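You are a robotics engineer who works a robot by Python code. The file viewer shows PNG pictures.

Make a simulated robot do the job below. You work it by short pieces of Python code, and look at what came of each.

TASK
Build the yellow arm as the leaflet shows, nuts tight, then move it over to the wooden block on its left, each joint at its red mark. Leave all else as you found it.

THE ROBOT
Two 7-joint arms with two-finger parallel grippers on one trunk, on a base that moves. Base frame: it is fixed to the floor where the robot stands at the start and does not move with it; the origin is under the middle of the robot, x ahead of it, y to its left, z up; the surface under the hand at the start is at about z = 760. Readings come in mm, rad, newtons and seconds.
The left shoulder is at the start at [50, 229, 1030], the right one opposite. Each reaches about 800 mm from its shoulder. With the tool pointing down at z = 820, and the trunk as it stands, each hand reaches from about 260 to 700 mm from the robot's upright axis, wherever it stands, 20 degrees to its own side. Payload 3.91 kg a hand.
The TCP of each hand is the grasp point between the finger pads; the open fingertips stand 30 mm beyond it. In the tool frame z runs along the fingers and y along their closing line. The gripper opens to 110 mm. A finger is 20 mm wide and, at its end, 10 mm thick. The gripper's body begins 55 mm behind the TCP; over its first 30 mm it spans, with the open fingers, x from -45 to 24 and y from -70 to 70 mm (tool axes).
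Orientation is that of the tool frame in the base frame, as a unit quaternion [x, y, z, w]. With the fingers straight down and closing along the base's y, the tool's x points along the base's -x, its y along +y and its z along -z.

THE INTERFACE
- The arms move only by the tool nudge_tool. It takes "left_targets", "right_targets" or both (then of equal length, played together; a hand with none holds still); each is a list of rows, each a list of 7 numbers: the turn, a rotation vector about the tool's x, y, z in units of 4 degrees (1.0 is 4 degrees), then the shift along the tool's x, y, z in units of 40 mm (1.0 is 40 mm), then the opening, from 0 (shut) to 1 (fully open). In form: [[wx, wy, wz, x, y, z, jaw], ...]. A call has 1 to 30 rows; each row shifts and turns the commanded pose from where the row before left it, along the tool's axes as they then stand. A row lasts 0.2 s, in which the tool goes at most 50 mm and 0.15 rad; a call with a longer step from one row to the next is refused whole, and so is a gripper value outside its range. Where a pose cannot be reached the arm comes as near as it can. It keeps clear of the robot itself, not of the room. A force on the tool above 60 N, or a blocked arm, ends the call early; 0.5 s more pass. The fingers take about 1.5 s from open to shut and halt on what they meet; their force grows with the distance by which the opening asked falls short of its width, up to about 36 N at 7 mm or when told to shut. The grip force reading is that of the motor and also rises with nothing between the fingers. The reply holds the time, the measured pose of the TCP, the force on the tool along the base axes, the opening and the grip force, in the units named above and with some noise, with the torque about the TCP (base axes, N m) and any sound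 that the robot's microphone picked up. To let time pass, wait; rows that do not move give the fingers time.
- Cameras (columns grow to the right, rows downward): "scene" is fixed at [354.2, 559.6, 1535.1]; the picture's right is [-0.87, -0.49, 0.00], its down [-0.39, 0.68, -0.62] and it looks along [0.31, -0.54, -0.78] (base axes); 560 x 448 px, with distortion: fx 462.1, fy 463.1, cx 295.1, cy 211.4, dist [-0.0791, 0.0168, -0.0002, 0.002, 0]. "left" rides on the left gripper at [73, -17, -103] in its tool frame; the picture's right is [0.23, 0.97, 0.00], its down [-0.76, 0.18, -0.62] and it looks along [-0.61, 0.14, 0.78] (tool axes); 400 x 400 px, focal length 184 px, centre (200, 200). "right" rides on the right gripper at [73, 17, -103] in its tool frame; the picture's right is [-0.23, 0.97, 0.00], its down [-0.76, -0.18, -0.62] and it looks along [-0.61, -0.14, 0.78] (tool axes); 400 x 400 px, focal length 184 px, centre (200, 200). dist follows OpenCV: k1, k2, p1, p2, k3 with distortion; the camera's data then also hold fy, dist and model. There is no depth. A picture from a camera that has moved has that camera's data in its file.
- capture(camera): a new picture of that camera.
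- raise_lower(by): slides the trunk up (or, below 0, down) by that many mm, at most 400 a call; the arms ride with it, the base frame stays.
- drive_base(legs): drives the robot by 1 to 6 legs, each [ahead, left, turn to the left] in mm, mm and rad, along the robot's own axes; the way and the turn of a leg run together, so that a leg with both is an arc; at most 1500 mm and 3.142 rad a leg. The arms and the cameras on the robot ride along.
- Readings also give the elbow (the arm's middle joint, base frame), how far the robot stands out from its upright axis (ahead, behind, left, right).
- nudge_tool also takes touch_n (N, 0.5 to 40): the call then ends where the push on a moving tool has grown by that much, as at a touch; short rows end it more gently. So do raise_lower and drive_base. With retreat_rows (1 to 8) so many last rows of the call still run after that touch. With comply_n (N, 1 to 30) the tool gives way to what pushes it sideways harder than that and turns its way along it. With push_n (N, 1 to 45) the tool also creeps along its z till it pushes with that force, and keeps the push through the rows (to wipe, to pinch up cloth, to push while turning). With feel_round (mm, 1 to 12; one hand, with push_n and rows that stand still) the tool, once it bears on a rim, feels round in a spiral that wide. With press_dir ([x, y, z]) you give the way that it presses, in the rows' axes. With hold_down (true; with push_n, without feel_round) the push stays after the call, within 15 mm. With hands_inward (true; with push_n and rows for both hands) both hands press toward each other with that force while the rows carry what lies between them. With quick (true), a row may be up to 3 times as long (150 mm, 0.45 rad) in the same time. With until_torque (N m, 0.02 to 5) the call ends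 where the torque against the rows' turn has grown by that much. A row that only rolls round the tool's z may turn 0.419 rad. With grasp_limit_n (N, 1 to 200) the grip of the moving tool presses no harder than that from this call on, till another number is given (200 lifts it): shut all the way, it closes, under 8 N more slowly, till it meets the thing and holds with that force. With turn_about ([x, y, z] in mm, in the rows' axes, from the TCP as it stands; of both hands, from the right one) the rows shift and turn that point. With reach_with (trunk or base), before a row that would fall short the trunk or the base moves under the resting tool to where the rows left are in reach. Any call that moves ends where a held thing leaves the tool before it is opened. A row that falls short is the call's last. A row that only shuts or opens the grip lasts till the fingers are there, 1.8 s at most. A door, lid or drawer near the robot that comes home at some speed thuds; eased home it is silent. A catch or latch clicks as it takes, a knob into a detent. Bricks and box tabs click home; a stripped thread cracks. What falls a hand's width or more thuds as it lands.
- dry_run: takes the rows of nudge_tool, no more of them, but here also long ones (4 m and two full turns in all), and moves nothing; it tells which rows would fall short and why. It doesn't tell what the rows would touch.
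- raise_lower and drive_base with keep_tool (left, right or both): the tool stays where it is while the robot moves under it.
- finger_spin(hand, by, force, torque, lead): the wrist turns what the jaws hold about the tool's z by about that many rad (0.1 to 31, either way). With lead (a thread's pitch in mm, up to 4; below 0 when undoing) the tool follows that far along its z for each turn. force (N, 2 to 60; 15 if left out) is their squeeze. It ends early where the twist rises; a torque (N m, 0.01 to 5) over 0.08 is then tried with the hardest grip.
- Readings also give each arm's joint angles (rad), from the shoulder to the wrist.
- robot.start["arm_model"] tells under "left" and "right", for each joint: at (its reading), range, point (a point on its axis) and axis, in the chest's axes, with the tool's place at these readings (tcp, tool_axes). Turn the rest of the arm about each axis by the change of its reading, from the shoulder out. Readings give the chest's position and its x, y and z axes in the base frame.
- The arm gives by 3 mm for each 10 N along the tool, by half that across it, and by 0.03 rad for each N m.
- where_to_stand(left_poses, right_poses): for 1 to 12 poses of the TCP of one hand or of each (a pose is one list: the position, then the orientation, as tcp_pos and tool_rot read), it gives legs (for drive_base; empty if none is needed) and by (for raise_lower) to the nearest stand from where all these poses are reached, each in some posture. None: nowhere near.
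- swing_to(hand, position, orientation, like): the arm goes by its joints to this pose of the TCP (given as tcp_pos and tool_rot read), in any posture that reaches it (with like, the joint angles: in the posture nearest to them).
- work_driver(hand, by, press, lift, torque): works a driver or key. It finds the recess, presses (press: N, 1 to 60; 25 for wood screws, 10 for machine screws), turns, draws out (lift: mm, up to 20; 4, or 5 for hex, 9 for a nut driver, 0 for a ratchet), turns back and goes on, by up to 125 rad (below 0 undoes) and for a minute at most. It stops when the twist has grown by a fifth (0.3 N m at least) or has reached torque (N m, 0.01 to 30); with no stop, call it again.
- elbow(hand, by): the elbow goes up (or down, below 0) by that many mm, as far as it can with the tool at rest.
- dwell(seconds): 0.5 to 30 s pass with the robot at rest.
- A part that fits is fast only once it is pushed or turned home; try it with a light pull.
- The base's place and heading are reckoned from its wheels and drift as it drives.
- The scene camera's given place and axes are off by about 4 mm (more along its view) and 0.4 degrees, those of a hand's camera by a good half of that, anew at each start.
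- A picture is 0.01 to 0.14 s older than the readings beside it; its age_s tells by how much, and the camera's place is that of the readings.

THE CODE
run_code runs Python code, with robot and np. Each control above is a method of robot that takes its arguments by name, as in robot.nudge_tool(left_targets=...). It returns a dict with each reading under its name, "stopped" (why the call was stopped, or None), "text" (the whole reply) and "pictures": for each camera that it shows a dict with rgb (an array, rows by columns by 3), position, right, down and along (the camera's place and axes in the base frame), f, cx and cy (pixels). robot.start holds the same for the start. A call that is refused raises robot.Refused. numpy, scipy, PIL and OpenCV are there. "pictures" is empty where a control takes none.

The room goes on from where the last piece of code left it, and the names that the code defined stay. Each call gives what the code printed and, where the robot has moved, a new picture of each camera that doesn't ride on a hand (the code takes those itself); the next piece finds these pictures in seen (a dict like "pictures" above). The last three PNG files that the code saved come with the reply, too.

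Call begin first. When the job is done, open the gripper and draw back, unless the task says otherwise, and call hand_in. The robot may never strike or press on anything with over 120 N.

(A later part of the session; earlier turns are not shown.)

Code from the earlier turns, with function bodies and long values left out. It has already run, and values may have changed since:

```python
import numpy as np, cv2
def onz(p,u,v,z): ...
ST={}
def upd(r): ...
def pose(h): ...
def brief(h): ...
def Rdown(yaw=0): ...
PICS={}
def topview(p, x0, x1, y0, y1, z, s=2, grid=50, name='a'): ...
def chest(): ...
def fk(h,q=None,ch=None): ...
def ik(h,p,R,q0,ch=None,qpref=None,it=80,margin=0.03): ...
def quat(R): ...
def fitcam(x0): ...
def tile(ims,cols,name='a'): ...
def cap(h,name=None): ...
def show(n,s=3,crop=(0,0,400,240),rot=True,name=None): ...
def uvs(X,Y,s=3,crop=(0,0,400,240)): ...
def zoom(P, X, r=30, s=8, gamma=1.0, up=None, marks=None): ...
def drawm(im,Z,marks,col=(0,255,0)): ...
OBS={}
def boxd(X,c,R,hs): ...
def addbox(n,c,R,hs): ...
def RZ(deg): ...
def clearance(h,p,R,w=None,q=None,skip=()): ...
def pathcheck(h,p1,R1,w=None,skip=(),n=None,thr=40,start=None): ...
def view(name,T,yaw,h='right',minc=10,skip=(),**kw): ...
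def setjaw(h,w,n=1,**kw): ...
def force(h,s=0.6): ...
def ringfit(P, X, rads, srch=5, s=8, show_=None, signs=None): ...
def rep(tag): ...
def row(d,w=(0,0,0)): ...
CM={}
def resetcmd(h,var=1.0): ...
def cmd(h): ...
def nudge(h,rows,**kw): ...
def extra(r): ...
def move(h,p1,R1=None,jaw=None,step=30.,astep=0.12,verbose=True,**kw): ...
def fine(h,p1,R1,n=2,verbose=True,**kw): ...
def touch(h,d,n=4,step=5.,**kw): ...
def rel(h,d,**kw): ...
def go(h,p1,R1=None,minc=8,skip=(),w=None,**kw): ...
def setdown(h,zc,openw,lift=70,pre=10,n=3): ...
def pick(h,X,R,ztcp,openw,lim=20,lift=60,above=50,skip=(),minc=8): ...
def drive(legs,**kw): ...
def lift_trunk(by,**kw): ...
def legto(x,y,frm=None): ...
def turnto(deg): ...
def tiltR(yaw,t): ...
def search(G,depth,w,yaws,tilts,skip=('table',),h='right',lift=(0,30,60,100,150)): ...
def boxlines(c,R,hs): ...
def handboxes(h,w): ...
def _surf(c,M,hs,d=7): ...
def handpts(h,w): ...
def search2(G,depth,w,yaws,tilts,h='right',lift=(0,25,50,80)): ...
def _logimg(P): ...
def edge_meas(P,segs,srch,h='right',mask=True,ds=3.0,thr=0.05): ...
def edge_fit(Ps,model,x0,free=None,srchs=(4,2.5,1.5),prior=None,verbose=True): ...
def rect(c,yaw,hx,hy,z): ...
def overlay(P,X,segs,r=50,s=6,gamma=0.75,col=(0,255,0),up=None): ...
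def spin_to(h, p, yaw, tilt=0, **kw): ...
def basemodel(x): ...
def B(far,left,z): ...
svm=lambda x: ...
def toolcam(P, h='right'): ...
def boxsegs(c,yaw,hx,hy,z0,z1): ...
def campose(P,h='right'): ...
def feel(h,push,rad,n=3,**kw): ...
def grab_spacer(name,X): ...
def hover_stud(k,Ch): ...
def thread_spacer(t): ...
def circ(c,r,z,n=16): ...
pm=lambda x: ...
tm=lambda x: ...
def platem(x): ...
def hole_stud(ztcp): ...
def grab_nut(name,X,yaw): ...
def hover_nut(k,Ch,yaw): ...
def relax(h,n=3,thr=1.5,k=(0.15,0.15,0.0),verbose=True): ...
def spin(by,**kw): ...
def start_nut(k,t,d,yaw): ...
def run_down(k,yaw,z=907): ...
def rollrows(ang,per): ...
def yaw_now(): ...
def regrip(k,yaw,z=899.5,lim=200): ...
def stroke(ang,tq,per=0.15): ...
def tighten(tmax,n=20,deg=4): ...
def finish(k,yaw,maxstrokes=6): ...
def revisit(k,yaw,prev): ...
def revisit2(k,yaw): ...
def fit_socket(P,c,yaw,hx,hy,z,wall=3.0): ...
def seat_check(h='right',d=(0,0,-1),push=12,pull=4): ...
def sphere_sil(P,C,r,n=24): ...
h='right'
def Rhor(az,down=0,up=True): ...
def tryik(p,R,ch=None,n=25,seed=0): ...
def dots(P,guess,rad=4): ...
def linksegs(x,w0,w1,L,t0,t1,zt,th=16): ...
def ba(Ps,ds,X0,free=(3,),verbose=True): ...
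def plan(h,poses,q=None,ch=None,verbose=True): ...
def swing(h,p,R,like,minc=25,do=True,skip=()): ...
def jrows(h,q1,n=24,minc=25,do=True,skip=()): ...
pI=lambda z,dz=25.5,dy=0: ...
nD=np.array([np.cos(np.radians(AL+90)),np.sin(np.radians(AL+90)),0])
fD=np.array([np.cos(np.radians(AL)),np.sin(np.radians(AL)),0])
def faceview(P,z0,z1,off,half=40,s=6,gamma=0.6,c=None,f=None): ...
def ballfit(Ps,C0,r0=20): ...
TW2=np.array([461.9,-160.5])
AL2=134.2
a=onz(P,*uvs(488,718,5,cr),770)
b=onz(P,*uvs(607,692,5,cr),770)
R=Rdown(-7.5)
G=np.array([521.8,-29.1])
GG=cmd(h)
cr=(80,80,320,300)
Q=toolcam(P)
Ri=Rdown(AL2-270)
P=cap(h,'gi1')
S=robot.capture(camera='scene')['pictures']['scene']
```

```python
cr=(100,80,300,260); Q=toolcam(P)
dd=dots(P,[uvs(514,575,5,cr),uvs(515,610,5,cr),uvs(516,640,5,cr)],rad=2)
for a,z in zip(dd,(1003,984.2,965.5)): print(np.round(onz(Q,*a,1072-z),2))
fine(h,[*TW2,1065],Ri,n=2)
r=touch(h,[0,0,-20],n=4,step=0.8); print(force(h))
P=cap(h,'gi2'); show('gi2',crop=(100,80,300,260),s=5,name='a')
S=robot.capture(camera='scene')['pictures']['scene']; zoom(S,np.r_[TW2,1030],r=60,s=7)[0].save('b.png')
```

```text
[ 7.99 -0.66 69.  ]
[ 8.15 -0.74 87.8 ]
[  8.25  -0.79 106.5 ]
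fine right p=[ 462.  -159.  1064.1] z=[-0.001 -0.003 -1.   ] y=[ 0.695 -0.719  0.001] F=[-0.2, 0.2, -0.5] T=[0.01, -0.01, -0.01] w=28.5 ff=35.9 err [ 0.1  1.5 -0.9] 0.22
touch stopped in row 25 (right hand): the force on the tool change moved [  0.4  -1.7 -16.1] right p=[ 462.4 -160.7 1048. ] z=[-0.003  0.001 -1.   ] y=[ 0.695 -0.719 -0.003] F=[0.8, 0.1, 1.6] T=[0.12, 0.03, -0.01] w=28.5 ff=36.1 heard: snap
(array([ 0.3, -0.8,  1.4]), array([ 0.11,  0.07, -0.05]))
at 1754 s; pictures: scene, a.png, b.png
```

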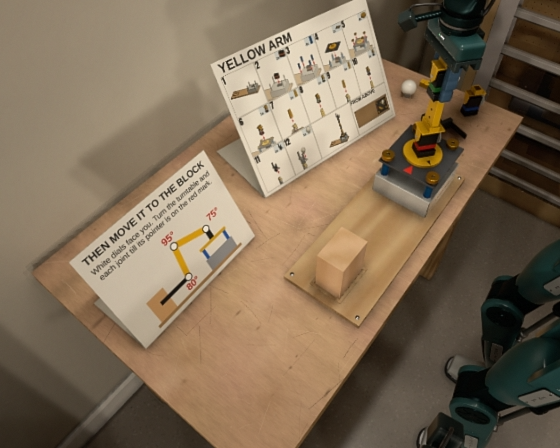

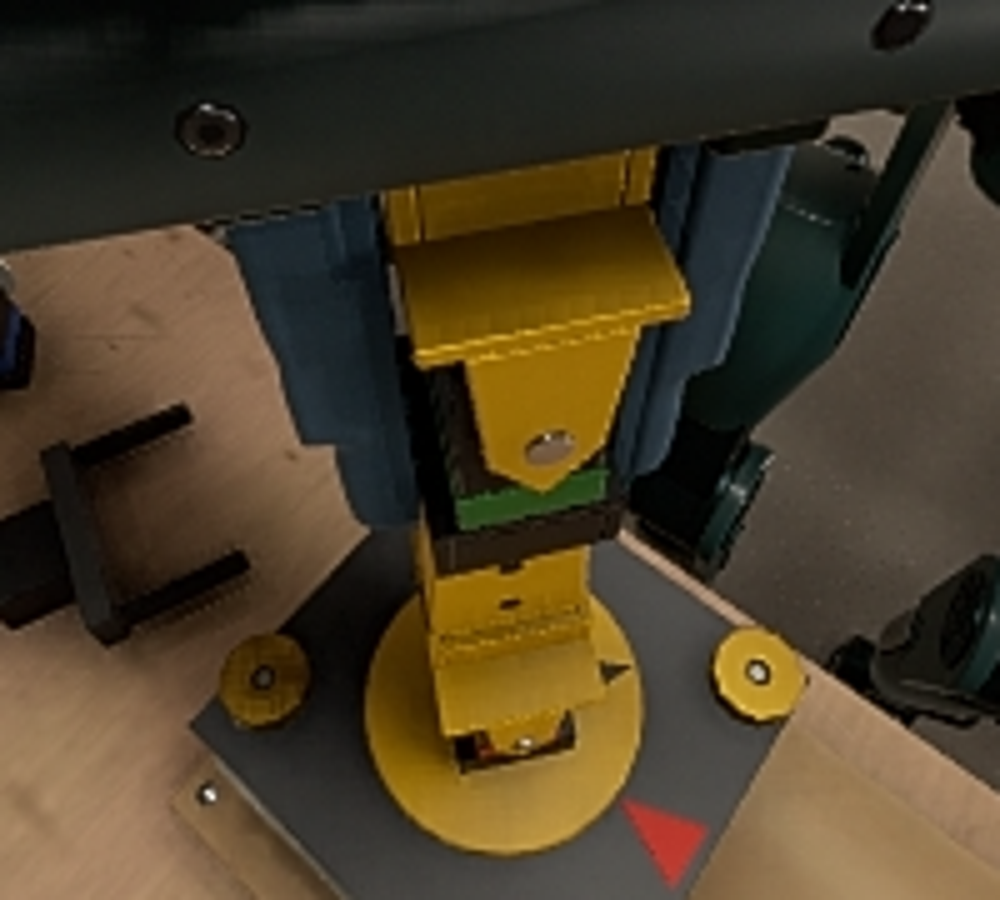

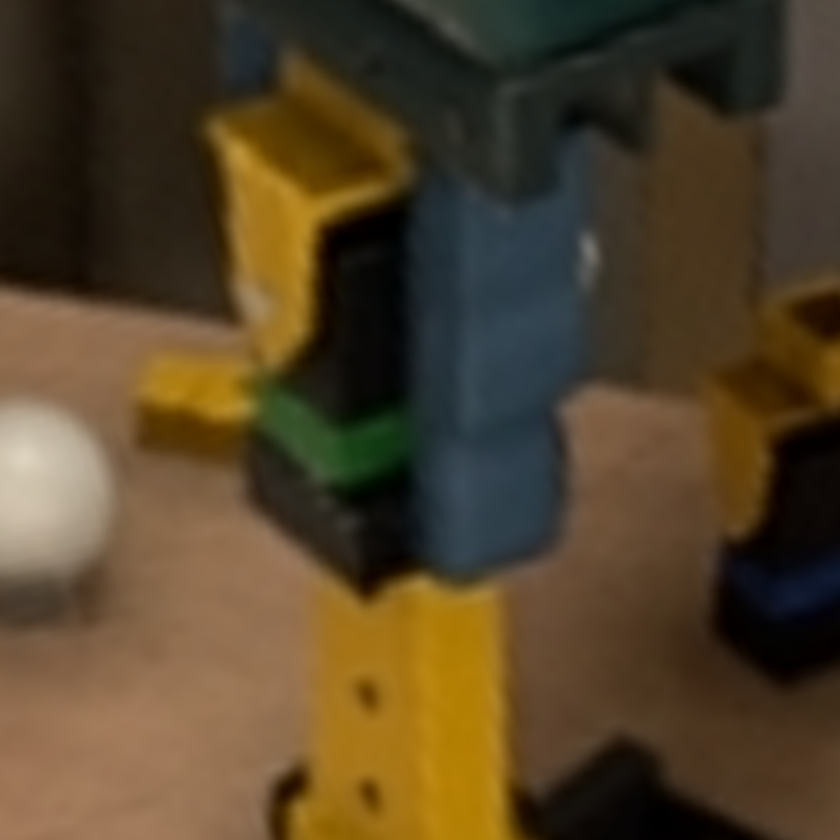

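```python
relax(h); seat_check(h,d=(0,0,-1),push=10,pull=4)
GT=pose(h)[0].copy()
setjaw(h,36); setjaw(h,56)
rel(h,[0,0,95],step=12)
ZG=GT[2]-35.3+80; print('green top',ZG)
addbox('green',[*TW2,ZG-40],RZ(AL2),[19,24,40])
upd(robot.dwell(seconds=0.5)); P=cap(h,'gt0'); x,im0=fit_socket(P,TW2,AL2,10.25,7.15,ZG)
setjaw(h,110)
T=np.r_[TW2,ZG]; ims=[im0]
for n,yw in(('gt1',-137),('gt2',-47)):
    P=view(n,T,yw,D=160,a=12)
    if P is not None:
        x,im=fit_socket(P,TW2,AL2,10.25,7.15,ZG); ims.append(im); print(n,(x[:2]-TW2)@fD[:2],(x[:2]-TW2)@nD[:2])
tile([i.resize((400,400)) for i in ims],3,'a')
```

```text
relax [-0.1 -0.3  1.4] [0.09 0.06 0.01] [ 462.4 -160.6 1048. ]
touch stopped in row 7 (right hand): the force on the tool changed moved [0. 0. 0.] right p=[ 462.4 -160.6 1048. ] z=[-0.003  0.001 -1.   ] y=[ 0.695 -0.719 -0.003] F=[0.8, 0.3, -0.3] T=[0.07, 0.05, 0.01] w=28.5 ff=36.1 
touch stopped in row 4 (right hand): the force on the tool changed moved [ 0.1 -0.2  0. ] right p=[ 462.5 -160.8 1048. ] z=[-0.003  0.001 -1.   ] y=[ 0.695 -0.719 -0.003] F=[-0.7, 0.1, -0.6] T=[0.03, 0.05, 0.01] w=28.5 ff=36.0 
pushed 0.0 pull held
relax [ 0.7 -0.2 -0.9] [0.08 0.04 0.  ] [ 462.4 -160.8 1048. ]
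jaw right p=[ 462.6 -160.5 1046.8] z=[-0.003  0.003 -1.   ] y=[ 0.695 -0.719 -0.004] F=[0.7, -0.3, -0.2] T=[-0.02, 0.01, -0.03] w=35.9 ff=0.2 
jaw right p=[ 462.3 -160.  1046.8] z=[-0.003  0.001 -1.   ] y=[ 0.695 -0.719 -0.003] F=[1.2, -0.5, -0.3] T=[0.01, 0.0, 0.03] w=56.0 ff=0.0 
right p=[ 460.  -158.8 1141.7] z=[-0.003  0.001 -1.   ] y=[ 0.695 -0.719 -0.003] F=[0.5, 0.4, 0.0] T=[-0.03, -0.04, -0.01] w=56.0 ff=0.0 err [-2.4  2.  -1.3] 0.0 
green top 1092.7
fit [ 463.96 -160.63  135.19] n 55 med 0.13
jaw right p=[ 459.9 -158.8 1141.6] z=[-0.003  0.003 -1.   ] y=[ 0.695 -0.719 -0.004] F=[0.9, -0.3, 0.3] T=[-0.01, -0.01, 0.0] w=110.3 ff=0.0 
gt1 right p=[ 420.7 -176.9 1146.7] z=[ 0.001 -0.002 -1.   ] y=[ 0.687 -0.726  0.002] F=[0.0, -0.9, -0.3] T=[0.02, 0.05, 0.02] w=110.3 ff=0.0
fit [ 462.25 -161.47  134.78] n 72 med 0.22
gt1 -0.9540918677901892 0.40248993138142203
gt2 right p=[ 477.7 -202.9 1147.9] z=[-0.001 -0.002 -1.   ] y=[ 0.732  0.682 -0.002] F=[-0.8, 0.1, -0.7] T=[0.01, -0.03, 0.01] w=110.3 ff=0.0
fit [ 462.52 -160.18  134.11] n 71 med 0.24
gt2 -0.1894425664788892 -0.6725616472522127
at 1769 s; pictures: scene, a.png
```

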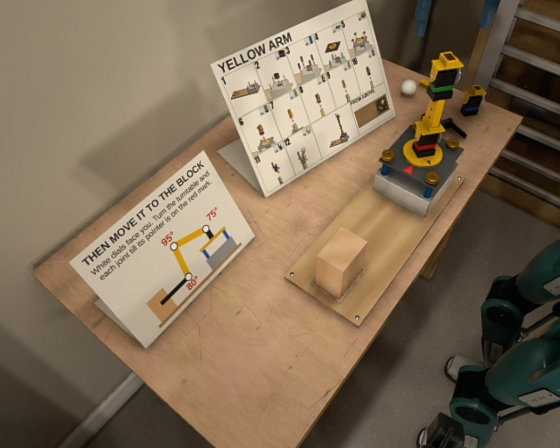

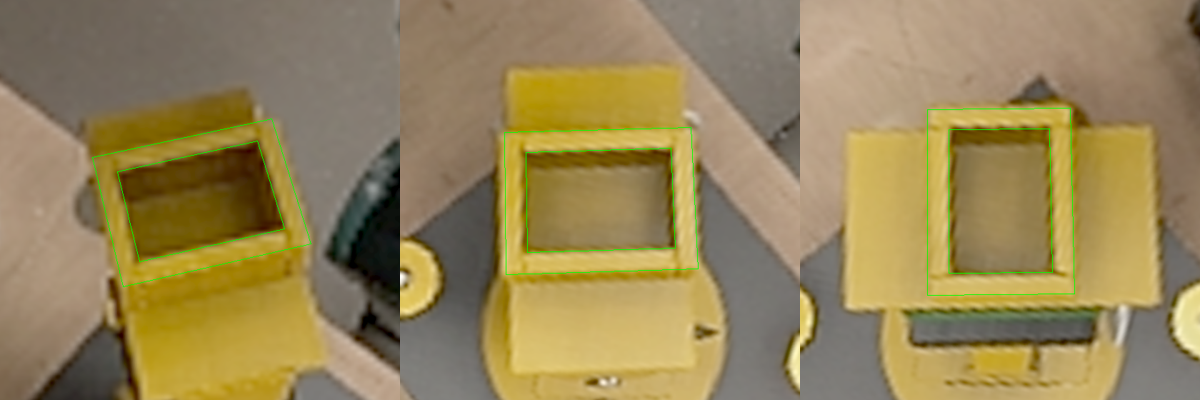

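```python
TW3=np.array([462.5,-160.8]); AL3=134.5; ZG=1093.0
go(h,[560,-340,1160],Rdown(-90))
drive([legto(-8,-76)])
print(ST['robot x, y, heading'],brief(h))
T=np.r_[TW3,ZG]; ims=[]
for n,yw in(('gt3',-47),('gt4',-137)):
    P=view(n,T,yw,D=165,a=12)
    if P is not None:
        x,im=fit_socket(P,TW3,AL3,10.25,7.15,ZG); ims.append(im); print(n,(x[:2]-TW3)@fD[:2],(x[:2]-TW3)@nD[:2])
tile([i.resize((400,400)) for i in ims],2,'a')
```

```text
right p=[ 559.  -342.2 1159.3] z=[ 0.006 -0.    -1.   ] y=[ 1.    -0.001  0.006] F=[-0.2, -0.4, 0.1] T=[0.03, 0.04, -0.03] w=110.3 ff=0.0 err [-1.  -2.2 -0.7] 0.33 
drive None [-6.9, -75.5, -0.001] [546.0, 295.0, 585.0, 540.0] 
[-6.9, -75.5, -0.001] right p=[ 470.3 -380.4 1158.8] z=[ 0.001  0.001 -1.   ] y=[ 1.    -0.     0.001] F=[-0.9, -0.3, 0.7] T=[0.0, 0.01, 0.0] w=110.3 ff=0.1
gt3 right p=[ 475.9 -200.6 1153.4] z=[ 0.004 -0.002 -1.   ] y=[0.732 0.682 0.002] F=[-0.3, 0.0, 0.3] T=[-0.03, 0.01, 0.01] w=110.3 ff=0.1
fit [ 463.58 -160.3   134.63] n 72 med 0.27
gt3 -0.3694730758385945 -1.1322070929164745
gt4 right p=[ 422.8 -175.7 1150.7] z=[ 0.001  0.003 -1.   ] y=[ 0.684 -0.729 -0.001] F=[-0.3, 0.2, 0.0] T=[0.01, -0.02, 0.01] w=110.3 ff=0.1
fit [ 463.72 -160.88  134.43] n 70 med 0.24
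gt4 -0.8926275504976589 -0.8370882684206852
at 1778 s; pictures: scene, a.png
```

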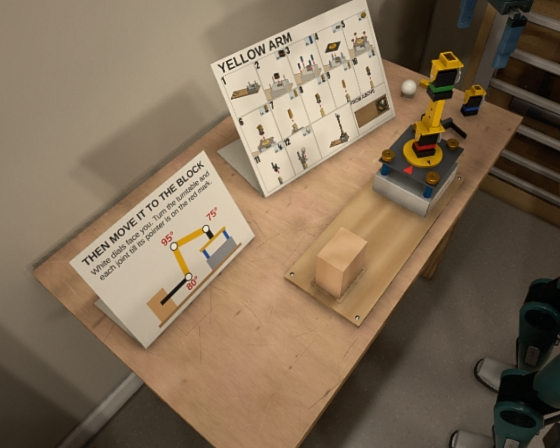

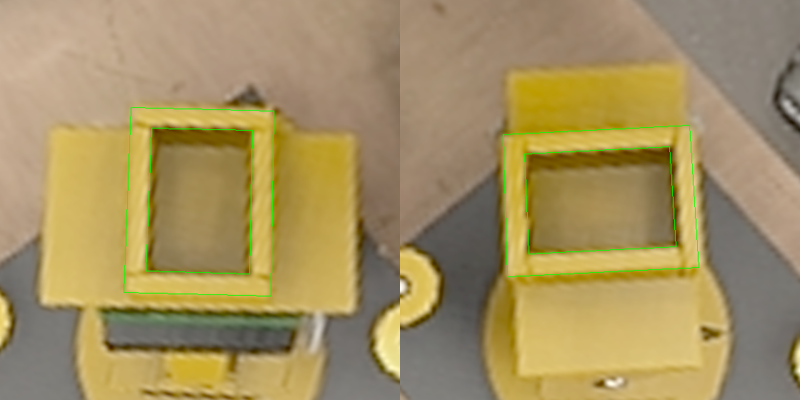

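```python
TW3=np.array([463.7,-160.6])
for k in('tower','wlink','green'): OBS[k][0][:2]=TW3
go(h,[470,-380,1160],Rdown(-137)); go(h,[490,-480,1080],Rdown(-137))
print(brief('left'),ST['left_elbow'])
lift_trunk(-150); print(brief(h),clearance('left',*pose('left'),q=ST['left_joint angles'])['bench'])
view('nl1',[543,-527,774],-93,D=170,a=15)
view('nl2',[543,-527,774],-183,D=170,a=24)
tile([topview(PICS[n],490,600,-570,-480,774,s=6,grid=20,name=None) for n in('nl1','nl2')],2,'a'); print(ST['right_joint angles'])
```

```text
right p=[ 469.5 -383.  1159.7] z=[ 0.001  0.003 -1.   ] y=[ 0.684 -0.729 -0.001] F=[0.7, -0.5, 0.0] T=[-0.02, 0.01, -0.01] w=110.3 ff=0.1 err [-0.5 -3.  -0.3] 0.24 
right p=[ 490.5 -480.8 1081.1] z=[ 0.001  0.003 -1.   ] y=[ 0.684 -0.729 -0.001] F=[0.2, -0.5, -0.2] T=[-0.02, -0.01, 0.0] w=110.3 ff=0.1 err [ 0.5 -0.8  1.1] 0.24 
left p=[ 208.   460.7 1009.2] z=[ 0.  0. -1.] y=[-0.923  0.384  0.   ] F=[0.3, 1.1, -0.2] T=[0.0, 0.01, -0.05] w=109.9 ff=0.0 [-87.1, 426.6, 1215.7]
trunk None [-6.4, -77.0, 1122.7] 
right p=[ 490.5 -481.6  931.6] z=[ 0.001  0.003 -1.   ] y=[ 0.684 -0.729 -0.001] F=[-0.7, 0.1, -0.3] T=[0.02, 0.03, 0.01] w=110.3 ff=0.0 (135, 'upper')
nl1 right p=[ 523.3 -554.2  833.8] z=[-0.009 -0.005 -1.   ] y=[ 0.999 -0.054 -0.008] F=[0.3, 0.8, -0.2] T=[0.02, -0.01, -0.02] w=110.3 ff=0.1
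nl2 right p=[ 539.5 -508.8  824.7] z=[-0.002  0.004 -1.   ] y=[-0.052 -0.999 -0.004] F=[-0.6, 0.0, -0.3] T=[0.03, 0.01, 0.01] w=110.3 ff=0.1
[1.663, 0.85, -2.152, 1.063, -1.244, 1.164, 0.182]
at 1790 s; pictures: scene, a.png
```

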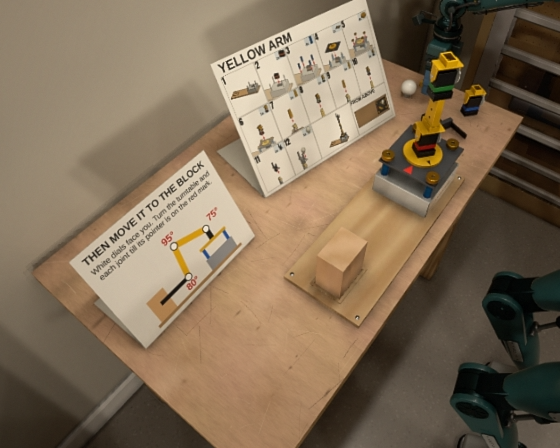

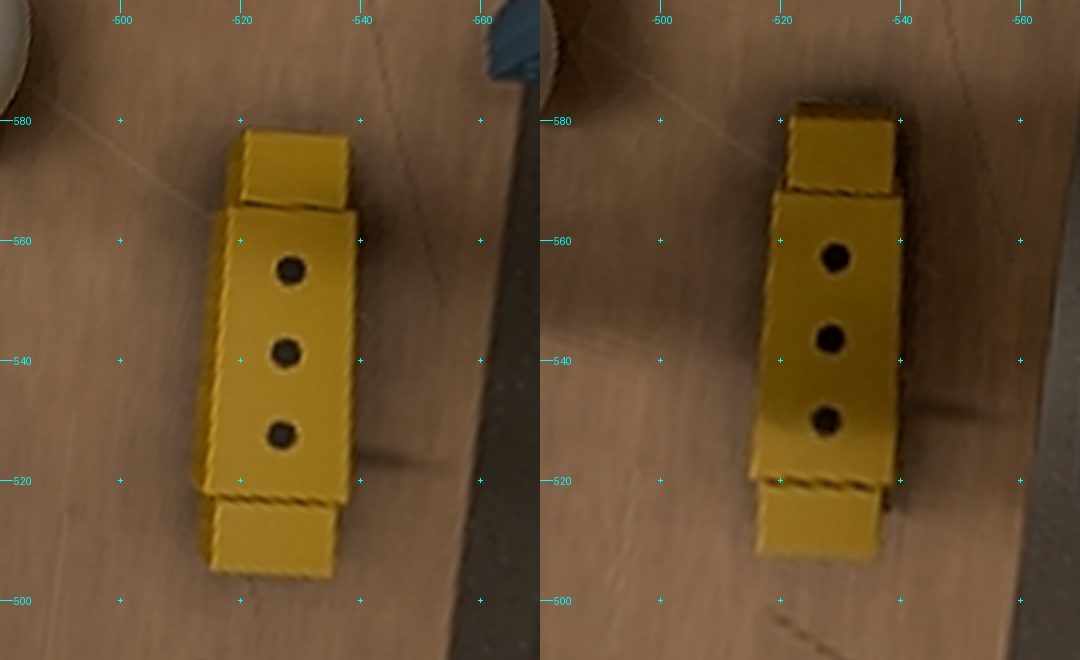

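```python
Rg=Rdown(-183.2); setjaw(h,44)
GN=pick(h,[541.8,-528.0],Rg,792.5,44,lim=200,lift=40,above=35)
P=cap(h,'nl3'); cr=(100,80,300,260); show('nl3',crop=cr,s=5,name='a'); print(GN[0])
```

```text
jaw right p=[ 539.5 -508.9  824.8] z=[-0.002  0.004 -1.   ] y=[-0.052 -0.999 -0.004] F=[-0.8, -0.3, 0.7] T=[-0.01, 0.0, 0.01] w=43.4 ff=0.1 
touch none moved [ -0.1  -0.4 -33.8] right p=[ 541.8 -529.3  793.2] z=[-0.    -0.002 -1.   ] y=[-0.06  -0.998  0.002] F=[0.2, -0.2, 0.5] T=[-0.03, -0.01, 0.01] w=43.4 ff=0.1 
fine right p=[ 541.7 -529.5  792.8] z=[ 0.002 -0.002 -1.   ] y=[-0.06  -0.998  0.002] F=[-0.3, -0.3, -0.5] T=[0.02, 0.0, 0.01] w=43.4 ff=0.1 err [-0.1 -1.5  0.3] 0.29
jaw right p=[ 541.6 -529.6  792.8] z=[ 0.002 -0.002 -1.   ] y=[-0.06  -0.998  0.002] F=[0.0, -0.6, -0.4] T=[0.01, -0.02, 0.01] w=22.6 ff=35.6 
right p=[ 541.8 -528.8  833. ] z=[ 0.002 -0.002 -1.   ] y=[-0.06  -0.998  0.002] F=[0.0, 0.0, -0.1] T=[0.0, 0.02, 0.0] w=22.6 ff=35.6 err [ 0.  -0.8  0.5] 0.29 
[ 541.8 -528.   792.5]
at 1797 s; pictures: scene, a.png
```

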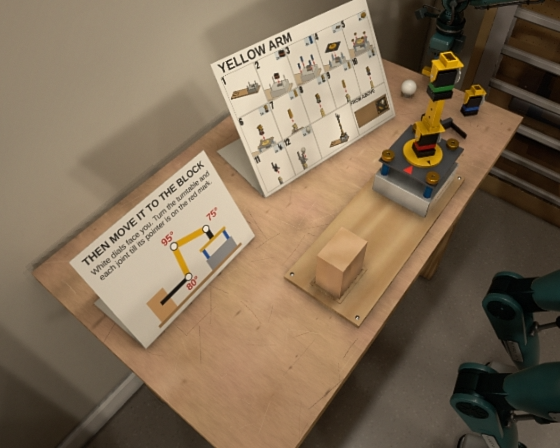

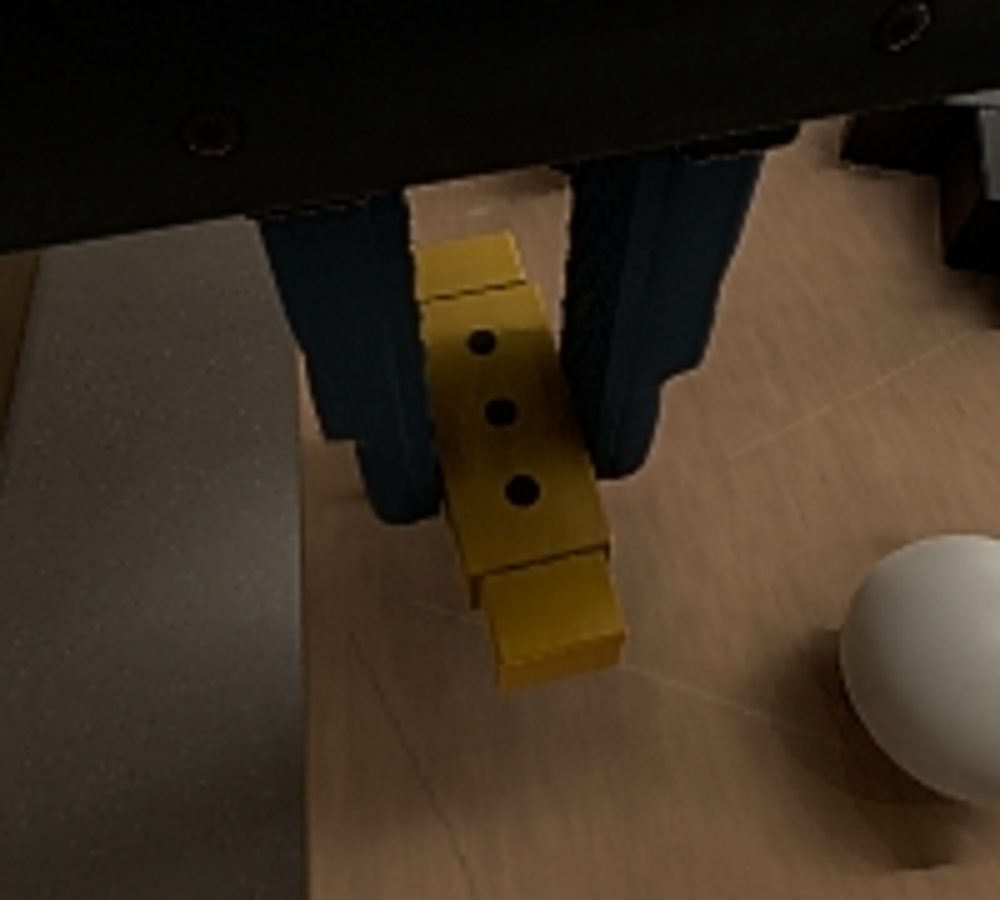

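```python
Q=toolcam(P); dn=dots(P,[uvs(522,491,5,cr),uvs(501,412,5,cr),uvs(482,342,5,cr)])
for z in(19,20): print(z,[np.round(onz(Q,*a,z),2) for a in dn])
go(h,[520,-520,930],Rg,step=25)
lift_trunk(150); print(brief(h),ST['right_joint angles'])
Rf=Rhor(AL3-90); c,C=chest()
for nm,pp in(('ins',np.r_[TW3,1117]-Rf[:,2]*26),('pre',np.r_[TW3,1160]-Rf[:,2]*26),('free',np.array([500,-300,1160.]))):
    print(nm,pp)
    for q0 in([0.34,1.22,-1.25,2.2,-1.58,-0.6,-0.8],[0.8,1.3,-1.6,2.2,-1.3,-0.6,-0.8],[-0.1,1.0,-0.7,2.2,-1.7,-0.4,-0.8],[1.6,1.0,-2.2,2.2,-1.3,-0.8,-0.8]):
        qq,e,ea=ik(h,pp,Rf,np.array(q0)); print('  ',np.round(qq,2),round(e,1),np.round(fk(h,qq)[2][[3,5]]).tolist())
```

```text
19 [array([14.89,  0.65, 19.  ]), array([ 1.36,  0.67, 19.  ]), array([-12.02,   0.74,  19.  ])]
20 [array([14.41,  0.52, 20.  ]), array([ 0.77,  0.54, 20.  ]), array([-12.73,   0.6 ,  20.  ])]
right p=[ 519.9 -520.2  931.4] z=[-0.    -0.002 -1.   ] y=[-0.06  -0.998  0.002] F=[0.2, -0.2, -0.7] T=[0.0, 0.0, 0.03] w=22.6 ff=36.4 err [-0.1 -0.2  1.4] 0.26 
trunk None [-6.2, -77.8, 1266.7] 
right p=[ 517.  -519.8 1078.2] z=[-0.    -0.002 -1.   ] y=[-0.06  -0.998  0.002] F=[-0.6, 0.0, -0.9] T=[0.0, 0.01, -0.01] w=22.6 ff=36.7 [1.936, 0.976, -2.168, 1.241, -1.283, 1.368, 0.237]
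ins [ 445.155 -178.824 1117.   ]
   [ 0.76  1.08 -1.23  2.23 -0.78 -0.34 -1.3 ] 0.0 [[162.0, -571.0, 1154.0], [310.0, -312.0, 1117.0]]
   [ 1.01  1.11 -1.52  2.23 -0.92 -0.44 -1.09] 0.0 [[179.0, -574.0, 1184.0], [310.0, -312.0, 1117.0]]
   [ 0.61  1.05 -1.06  2.23 -0.62 -0.29 -1.5 ] 0.0 [[150.0, -566.0, 1133.0], [310.0, -312.0, 1117.0]]
   [ 1.61  1.01 -2.21  2.23 -1.05 -0.7  -0.77] 0.0 [[223.0, -561.0, 1263.0], [310.0, -312.0, 1117.0]]
pre [ 445.155 -178.824 1160.   ]
   [ 0.93  1.12 -1.28  2.3  -0.51 -0.37 -1.45] 0.0 [[170.0, -577.0, 1181.0], [310.0, -312.0, 1160.0]]
   [ 1.15  1.14 -1.52  2.3  -0.66 -0.43 -1.25] 0.0 [[180.0, -579.0, 1207.0], [310.0, -312.0, 1160.0]]
   [ 0.78  1.1  -1.11  2.3  -0.36 -0.34 -1.64] 0.0 [[162.0, -574.0, 1161.0], [310.0, -312.0, 1160.0]]
   [ 1.74  1.06 -2.19  2.3  -0.89 -0.63 -0.84] 0.0 [[211.0, -568.0, 1283.0], [310.0, -312.0, 1160.0]]
free [ 500. -300. 1160.]
   [ 0.98  1.34 -1.27  2.01 -2.27 -0.21  0.46] 0.0 [[124.0, -603.0, 1221.0], [364.0, -433.0, 1160.0]]
   [ 1.17  1.34 -1.48  2.01 -2.13 -0.25  0.34] 0.0 [[128.0, -604.0, 1234.0], [364.0, -433.0, 1160.0]]
   [ 0.19  0.95 -0.2   2.01 -1.29  0.39 -0.79] 0.0 [[99.0, -556.0, 1090.0], [364.0, -433.0, 1160.0]]
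   [ 1.84  1.29 -2.24  2.01 -1.82 -0.41  0.12] 0.0 [[146.0, -600.0, 1281.0], [364.0, -433.0, 1160.0]]
at 1801 s; pictures: scene
```

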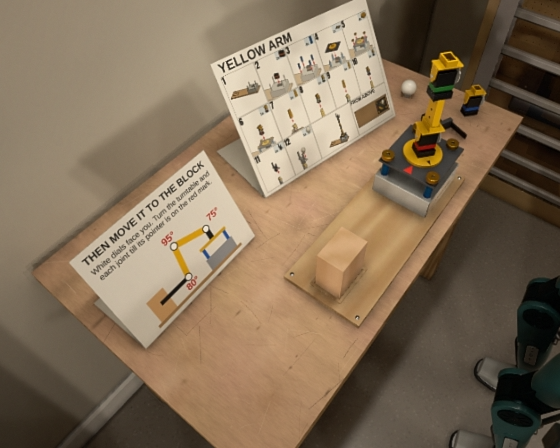

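```python
q1=np.array([1.7,1.25,-2.2,1.9,-1.5,-0.7,0.1]); jrows(h,q1,n=28,do=True); print(ST['right_elbow'])
plan(h,[([480,-260,1165],Rf),(np.r_[TW3,1160]-Rf[:,2]*26,Rf),(np.r_[TW3,1117]-Rf[:,2]*26,Rf)])
```

```text
end [ 537. -351. 1163.] [0.84 0.5  0.2 ] {}
every row is in reach
None right p=[ 537.6 -349.8 1165.2] z=[0.842 0.503 0.196] y=[ 0.54  -0.794 -0.279] F=[0.0, 0.7, 0.1] T=[0.0, 0.0, -0.05] w=22.6 ff=36.1 [0.36, 1.133, -0.559, 1.902, -2.025, -0.213, 0.305] 
[112.3, -583.2, 1142.8]
[ 0.51  1.21 -0.72  2.14 -2.16  0.02  0.22] err 0.0 elbow [ 118. -591. 1166.]
[ 0.26  0.78 -0.47  2.3  -2.5   0.42  0.25] err 0.0 elbow [ 120. -519. 1053.]
[ 0.18  0.78 -0.52  2.23 -2.54  0.29  0.19] err 0.0 elbow [ 102. -518. 1047.]
at 1807 s; pictures: scene
```

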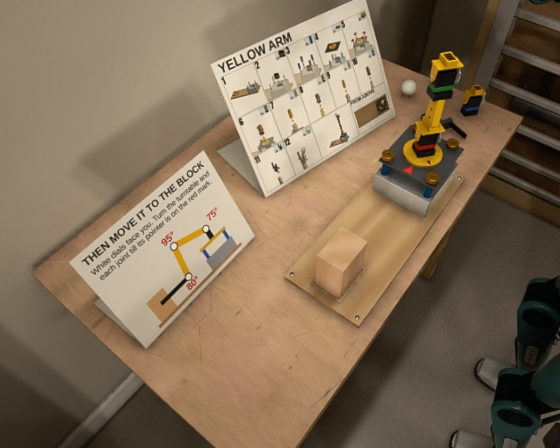

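```python
r=upd(robot.elbow(hand=h,by=150)); CM.clear(); print(ST['right_joint angles'],ST['right_elbow'],extra(r))
plan(h,[([480,-260,1165],Rf),(np.r_[TW3,1160]-Rf[:,2]*26,Rf),(np.r_[TW3,1117]-Rf[:,2]*26,Rf)])
go(h,[480,-260,1165],Rf); print(ST['right_joint angles'])
pI=lambda z,dz=26.3,dy=0: np.r_[TW3,z]-Rf[:,2]*dz+Rf[:,1]*dy
go(h,pI(1160),Rf,step=20); print(ST['right_joint angles'])
go(h,pI(1142),Rf,step=10); fine(h,pI(1134),Rf,n=3); upd(robot.dwell(seconds=0.5)); print(ST['right_joint angles'],ST['chest position'])
T=np.r_[TW3,ZG]
P=cap(h,'ni1'); segs=rect(TW3,AL3,10.25,7.15,ZG)+rect(TW3,AL3,13.25,10.15,ZG)
tile([zoom(P,T,r=30,s=9,gamma=0.55)[0],overlay(P,T,segs,r=30,s=9,gamma=0.55)],2,'a')
S=robot.capture(camera='scene')['pictures']['scene']; zoom(S,np.r_[TW3,1100],r=50,s=8)[0].save('b.png')
```

```text
[1.88, 1.194, -2.421, 1.904, -1.443, -0.777, 0.112] [167.8, -589.0, 1289.7] 
[ 2.02  1.19 -2.46  2.14 -1.41 -0.5  -0.25] err 0.0 elbow [ 166. -590. 1307.]
[ 1.95  0.95 -2.45  2.3  -0.94 -0.76 -0.69] err 0.0 elbow [ 228. -551. 1323.]
[ 1.81  0.91 -2.45  2.23 -1.06 -0.84 -0.66] err 0.0 elbow [ 244. -542. 1299.]
right p=[ 479.6 -260.5 1164.9] z=[ 0.712  0.702 -0.006] y=[ 0.702 -0.712  0.   ] F=[-0.2, 0.3, -0.6] T=[0.03, -0.02, 0.0] w=22.6 ff=36.4 err [-0.4 -0.5 -0.1] 0.37 
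[1.744, 1.276, -2.131, 2.14, -1.445, -0.37, -0.284]
right p=[ 443.9 -180.2 1157.3] z=[ 0.714  0.7   -0.007] y=[ 0.7   -0.714 -0.001] F=[0.4, 0.1, -0.8] T=[0.01, 0.0, 0.02] w=22.6 ff=35.4 err [-1.  -1.2 -2.7] 0.42 
[1.719, 1.065, -2.176, 2.302, -0.89, -0.625, -0.853]
right p=[ 446.7 -179.1 1141.7] z=[0.714 0.7   0.003] y=[ 0.7   -0.714  0.003] F=[0.0, -0.5, 0.5] T=[0.02, 0.0, -0.01] w=22.6 ff=36.3 err [ 1.8 -0.1 -0.3] 0.26 
   near {'green': (38, 'finger', np.float64(1.0))}
fine right p=[ 446.1 -179.4 1134.5] z=[0.712 0.702 0.005] y=[ 0.702 -0.712  0.002] F=[-0.4, 0.1, -0.4] T=[-0.01, -0.01, 0.0] w=22.6 ff=35.7 err [ 1.2 -0.4  0.5] 0.33
[1.628, 1.044, -2.168, 2.26, -0.991, -0.66, -0.813] [-6.3, -77.7, 1266.7]
at 1816 s; pictures: scene, a.png, b.png
```

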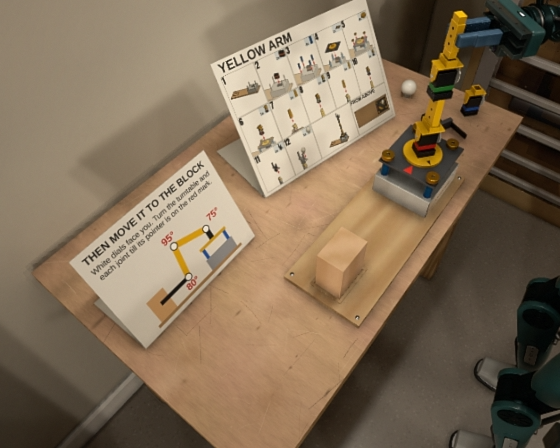

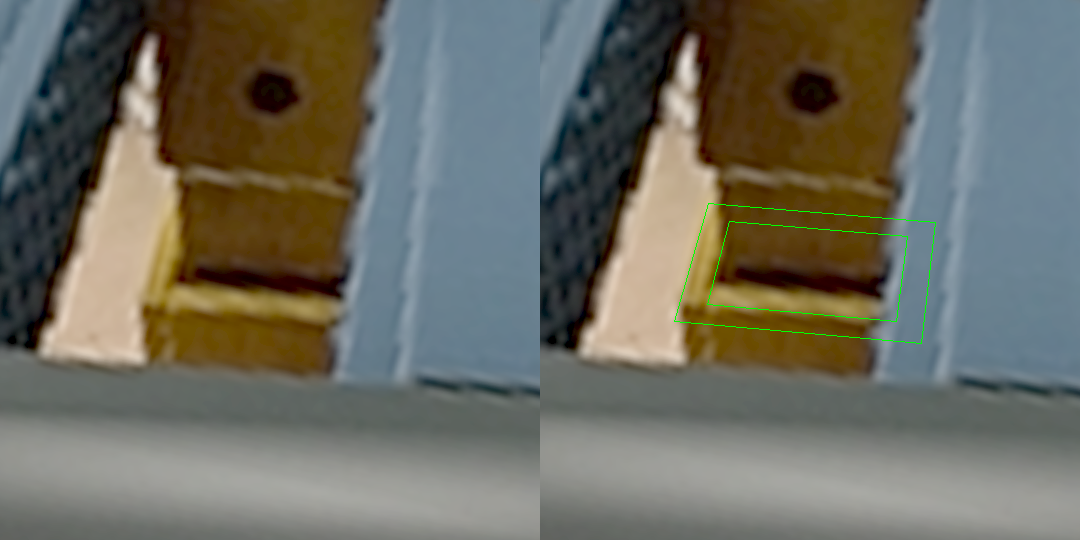

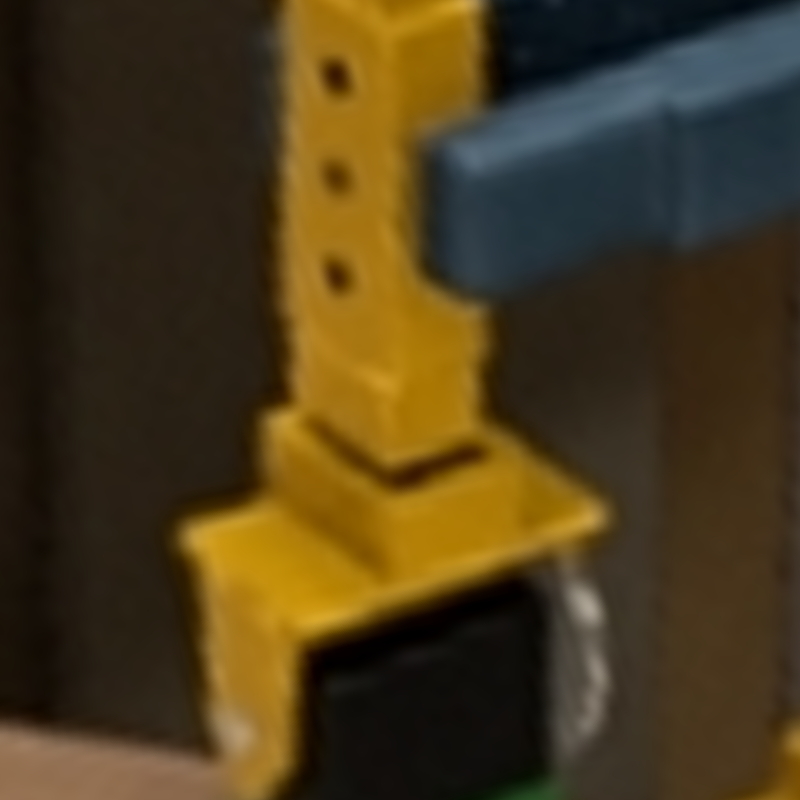

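```python
r=touch(h,[0,0,-19],n=4,step=0.8); print(force(h))
P=cap(h,'ni2'); im1=zoom(P,T,r=30,s=9,gamma=0.55)[0]
S=robot.capture(camera='scene')['pictures']['scene']; im2=zoom(S,np.r_[TW3,1100],r=30,s=9)[0]; tile([im1,im2],2,'a')
```

```text
touch stopped in row 21 (right hand): the force on the tool change moved [ -2.4   0.7 -13.6] right p=[ 443.7 -178.7 1121. ] z=[0.713 0.701 0.005] y=[ 0.701 -0.713 -0.001] F=[0.3, 0.8, 0.6] T=[0.12, 0.0, -0.01] w=22.6 ff=35.8 heard: snap
(array([1.4, 0.4, 1. ]), array([ 0.08, -0.03, -0.06]))
at 1821 s; pictures: scene, a.png
```

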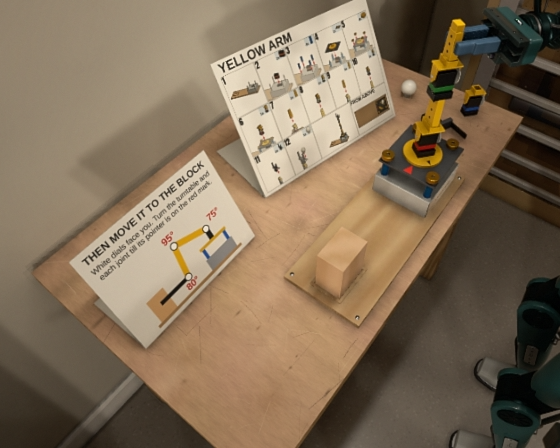

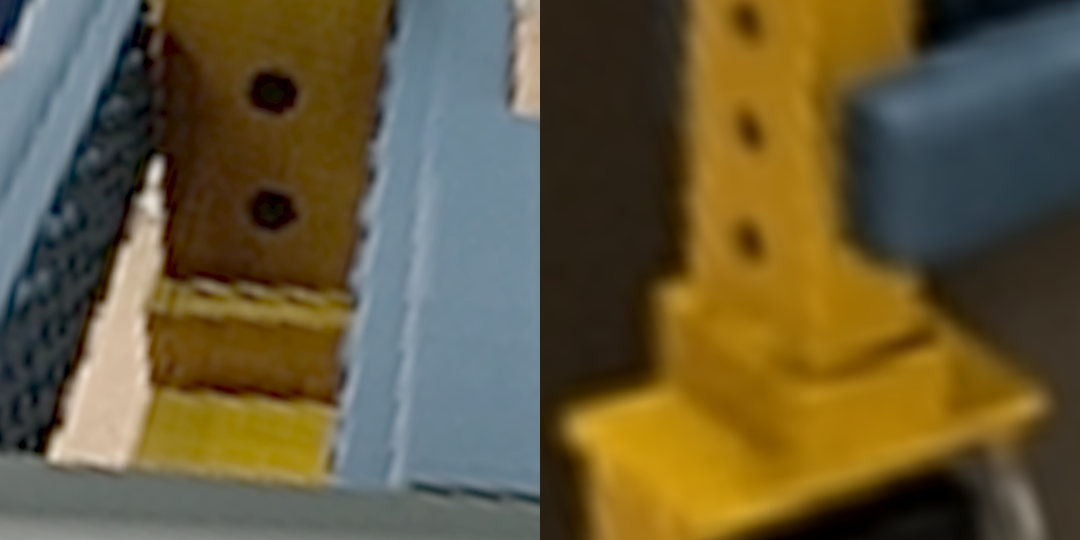

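```python
relax(h); seat_check(h,d=(0,0,-1),push=10,pull=4)
setjaw(h,32); setjaw(h,70)
p,R=cmd(h); move(h,p-Rf[:,2]*45,Rf,step=12)
addbox('nlink',[*TW3,1125],RZ(AL3),[12,8,32])
upd(robot.dwell(seconds=0.5)); P=cap(h,'ni3'); print(ST['right_joint angles'])
nD=np.array([np.cos(np.radians(AL3+90)),np.sin(np.radians(AL3+90)),0]); fD=np.array([np.cos(np.radians(AL3)),np.sin(np.radians(AL3)),0])
faceview(P,1050,1170,7.2,c=TW3).save('a.png')
```

```text
relax [-0.2 -0.1  0. ] [ 0.08 -0.01  0.  ] [ 443.8 -178.6 1121. ]
touch stopped in row 8 (right hand): the force on the tool changed moved [0.3 0.2 0. ] right p=[ 444.1 -178.4 1121. ] z=[ 0.715  0.699 -0.001] y=[ 0.699 -0.715 -0.001] F=[0.2, -0.9, 1.4] T=[0.1, -0.02, -0.02] w=22.6 ff=35.8 
touch stopped in row 7 (right hand): the force on the tool changed moved [ 0.1 -0.1  0. ] right p=[ 444.2 -178.5 1121. ] z=[0.714 0.7   0.002] y=[ 0.7   -0.714 -0.001] F=[-1.2, -0.9, -1.8] T=[0.06, 0.04, 0.0] w=22.6 ff=36.1 
pushed 0.0 pull held
relax [ 0.2 -1.1 -1.6] [ 0.04  0.03 -0.01] [ 444.2 -178.5 1121. ]
jaw right p=[ 444.2 -178.5 1121. ] z=[0.712 0.702 0.003] y=[ 0.702 -0.712  0.001] F=[0.6, 1.0, 0.1] T=[0.01, 0.0, -0.02] w=31.6 ff=0.2 
jaw right p=[ 444.2 -178.5 1121. ] z=[0.714 0.7   0.002] y=[ 0.7   -0.714 -0.001] F=[0.2, -0.1, 0.1] T=[0.01, -0.01, -0.01] w=69.6 ff=0.0 
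right p=[ 411.9 -210.2 1119.8] z=[0.715 0.699 0.001] y=[ 0.699 -0.715  0.001] F=[-0.3, 0.6, -0.2] T=[0.04, 0.0, -0.02] w=69.6 ff=0.0 err [-0.2 -0.2 -1.2] 0.14 
[1.499, 1.222, -2.114, 2.33, -1.169, -0.593, -0.775]
at 1830 s; pictures: scene, a.png
```

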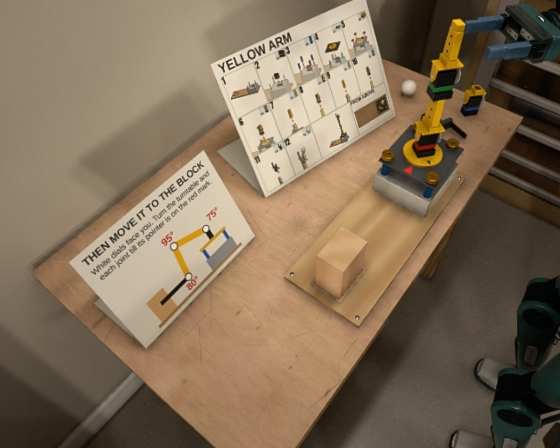

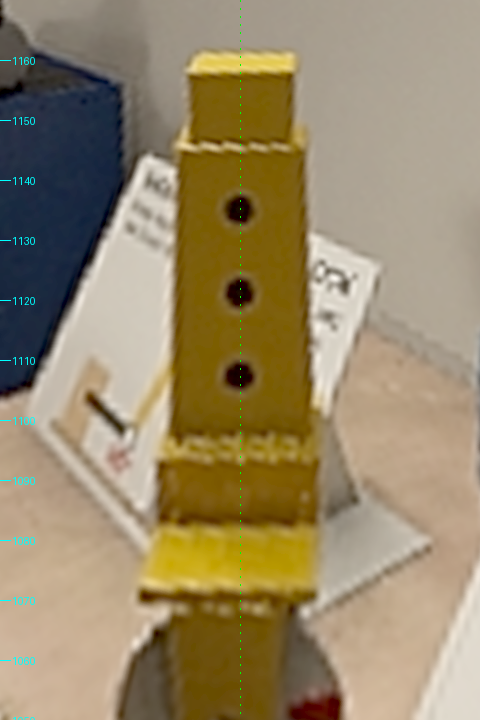

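```python
addbox('nlink',[*TW3,1126],RZ(AL3),[12,8,33])
p,R=cmd(h); go(h,p-fD*80-Rf[:,2]*5+[0,0,10],Rf)
go(h,[520,-360,1130],Rf); print(ST['right_joint angles'])
q=np.array(ST['right_joint angles']); q1=np.array([1.6,1.3,-1.9,1.8,-1.5,0.9,-0.3]); jrows(h,q1,do=True)
go(h,[470,-400,1100],Rdown(-135.5),jaw=1.0); print(ST['right_joint angles'],ST['right_elbow'])
```

```text
right p=[ 465.  -271.2 1130.4] z=[0.713 0.701 0.001] y=[ 0.701 -0.713  0.001] F=[-1.0, -0.1, 0.0] T=[0.01, 0.0, -0.01] w=69.6 ff=0.0 err [ 0.5 -0.5  0. ] 0.09 
   near {'green': (27, 'finger', np.float64(0.25)), 'nlink': (35, 'finger', np.float64(0.25))}
right p=[ 521.7 -357.5 1132.3] z=[ 0.712  0.703 -0.003] y=[ 0.703 -0.712  0.   ] F=[0.4, -0.8, -0.1] T=[0.01, 0.01, 0.05] w=69.6 ff=0.0 err [1.7 2.5 2.3] 0.23 
[1.693, 1.314, -2.152, 1.798, -2.238, -0.531, 0.52]
end [ 458. -425.  999.] [ 0.27  0.27 -0.92] {}
every row is in reach
None right p=[ 456.5 -426.7  996.4] z=[ 0.276  0.274 -0.921] y=[ 0.679 -0.734 -0.015] F=[-0.4, -0.5, -0.2] T=[-0.02, -0.01, 0.0] w=69.6 ff=0.1 [1.801, 1.281, -2.15, 1.806, -1.452, 0.826, -0.305] 
right p=[ 469.9 -400.6 1101.1] z=[ 0.003 -0.001 -1.   ] y=[ 0.703 -0.711  0.003] F=[-0.2, -0.8, -1.7] T=[0.01, 0.01, -0.02] w=109.5 ff=0.1 err [-0.1 -0.6  1.1] 0.23 
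[2.005, 0.99, -2.089, 1.682, -1.353, 1.401, -0.162] [216.7, -553.9, 1338.0]
at 1839 s; pictures: scene
```

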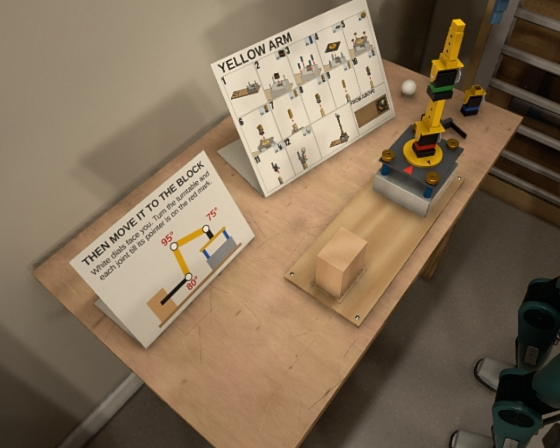

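```python
go(h,[460,-330,1225],Rdown(-135.5)); print(ST['right_joint angles'],ST['chest position'])
T=np.r_[TW3,1158]; ims=[]
for n,yw in(('nt1',-135.5),('nt2',-45.5)):
    P=view(n,T,yw,D=160,a=12)
    if P is None: continue
    x=edge_fit([P],lambda x:rect(x[:2],x[2],8.8,6.7,1158),[*TW3,AL3]); ims.append(overlay(P,T,rect(x[:2],x[2],8.8,6.7,1158),r=30,s=8))
    print(n,(x[:2]-TW3)@fD[:2],(x[:2]-TW3)@nD[:2],ST['right_joint angles'])
tile(ims,2,'a')
```

```text
right p=[ 459.7 -330.8 1227. ] z=[ 0.  0. -1.] y=[ 0.703 -0.711  0.   ] F=[-1.6, -0.4, 0.0] T=[0.0, -0.04, -0.03] w=109.5 ff=0.1 err [-0.3 -0.8  2. ] 0.17 
[2.204, 0.829, -1.97, 1.655, -1.154, 1.625, -0.024] [-5.7, -77.8, 1265.9]
nt1 right p=[ 425.1 -175.4 1208.9] z=[ 0.002  0.001 -1.   ] y=[ 0.703 -0.711  0.001] F=[0.8, 0.1, -0.2] T=[0.0, 0.04, -0.01] w=109.5 ff=0.0
fit [ 463.53 -160.94  136.29] n 29 med 0.13
nt1 -0.12715535254984414 0.3607640252303075 [2.178, 0.499, -1.915, 1.742, -1.056, 1.466, 0.346]
nt2 right p=[ 479.2 -199.8 1210.5] z=[-0.004 -0.    -1.   ] y=[ 0.712  0.702 -0.003] F=[0.8, 0.6, 0.1] T=[0.04, 0.05, 0.03] w=109.5 ff=0.0
fit [ 462.94 -159.84  135.86] n 30 med 0.15
nt2 1.0708248552527666 0.011983823110249581 [1.981, 0.515, -1.726, 1.527, -1.215, 1.641, -1.351]
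at 1846 s; pictures: scene, a.png
```

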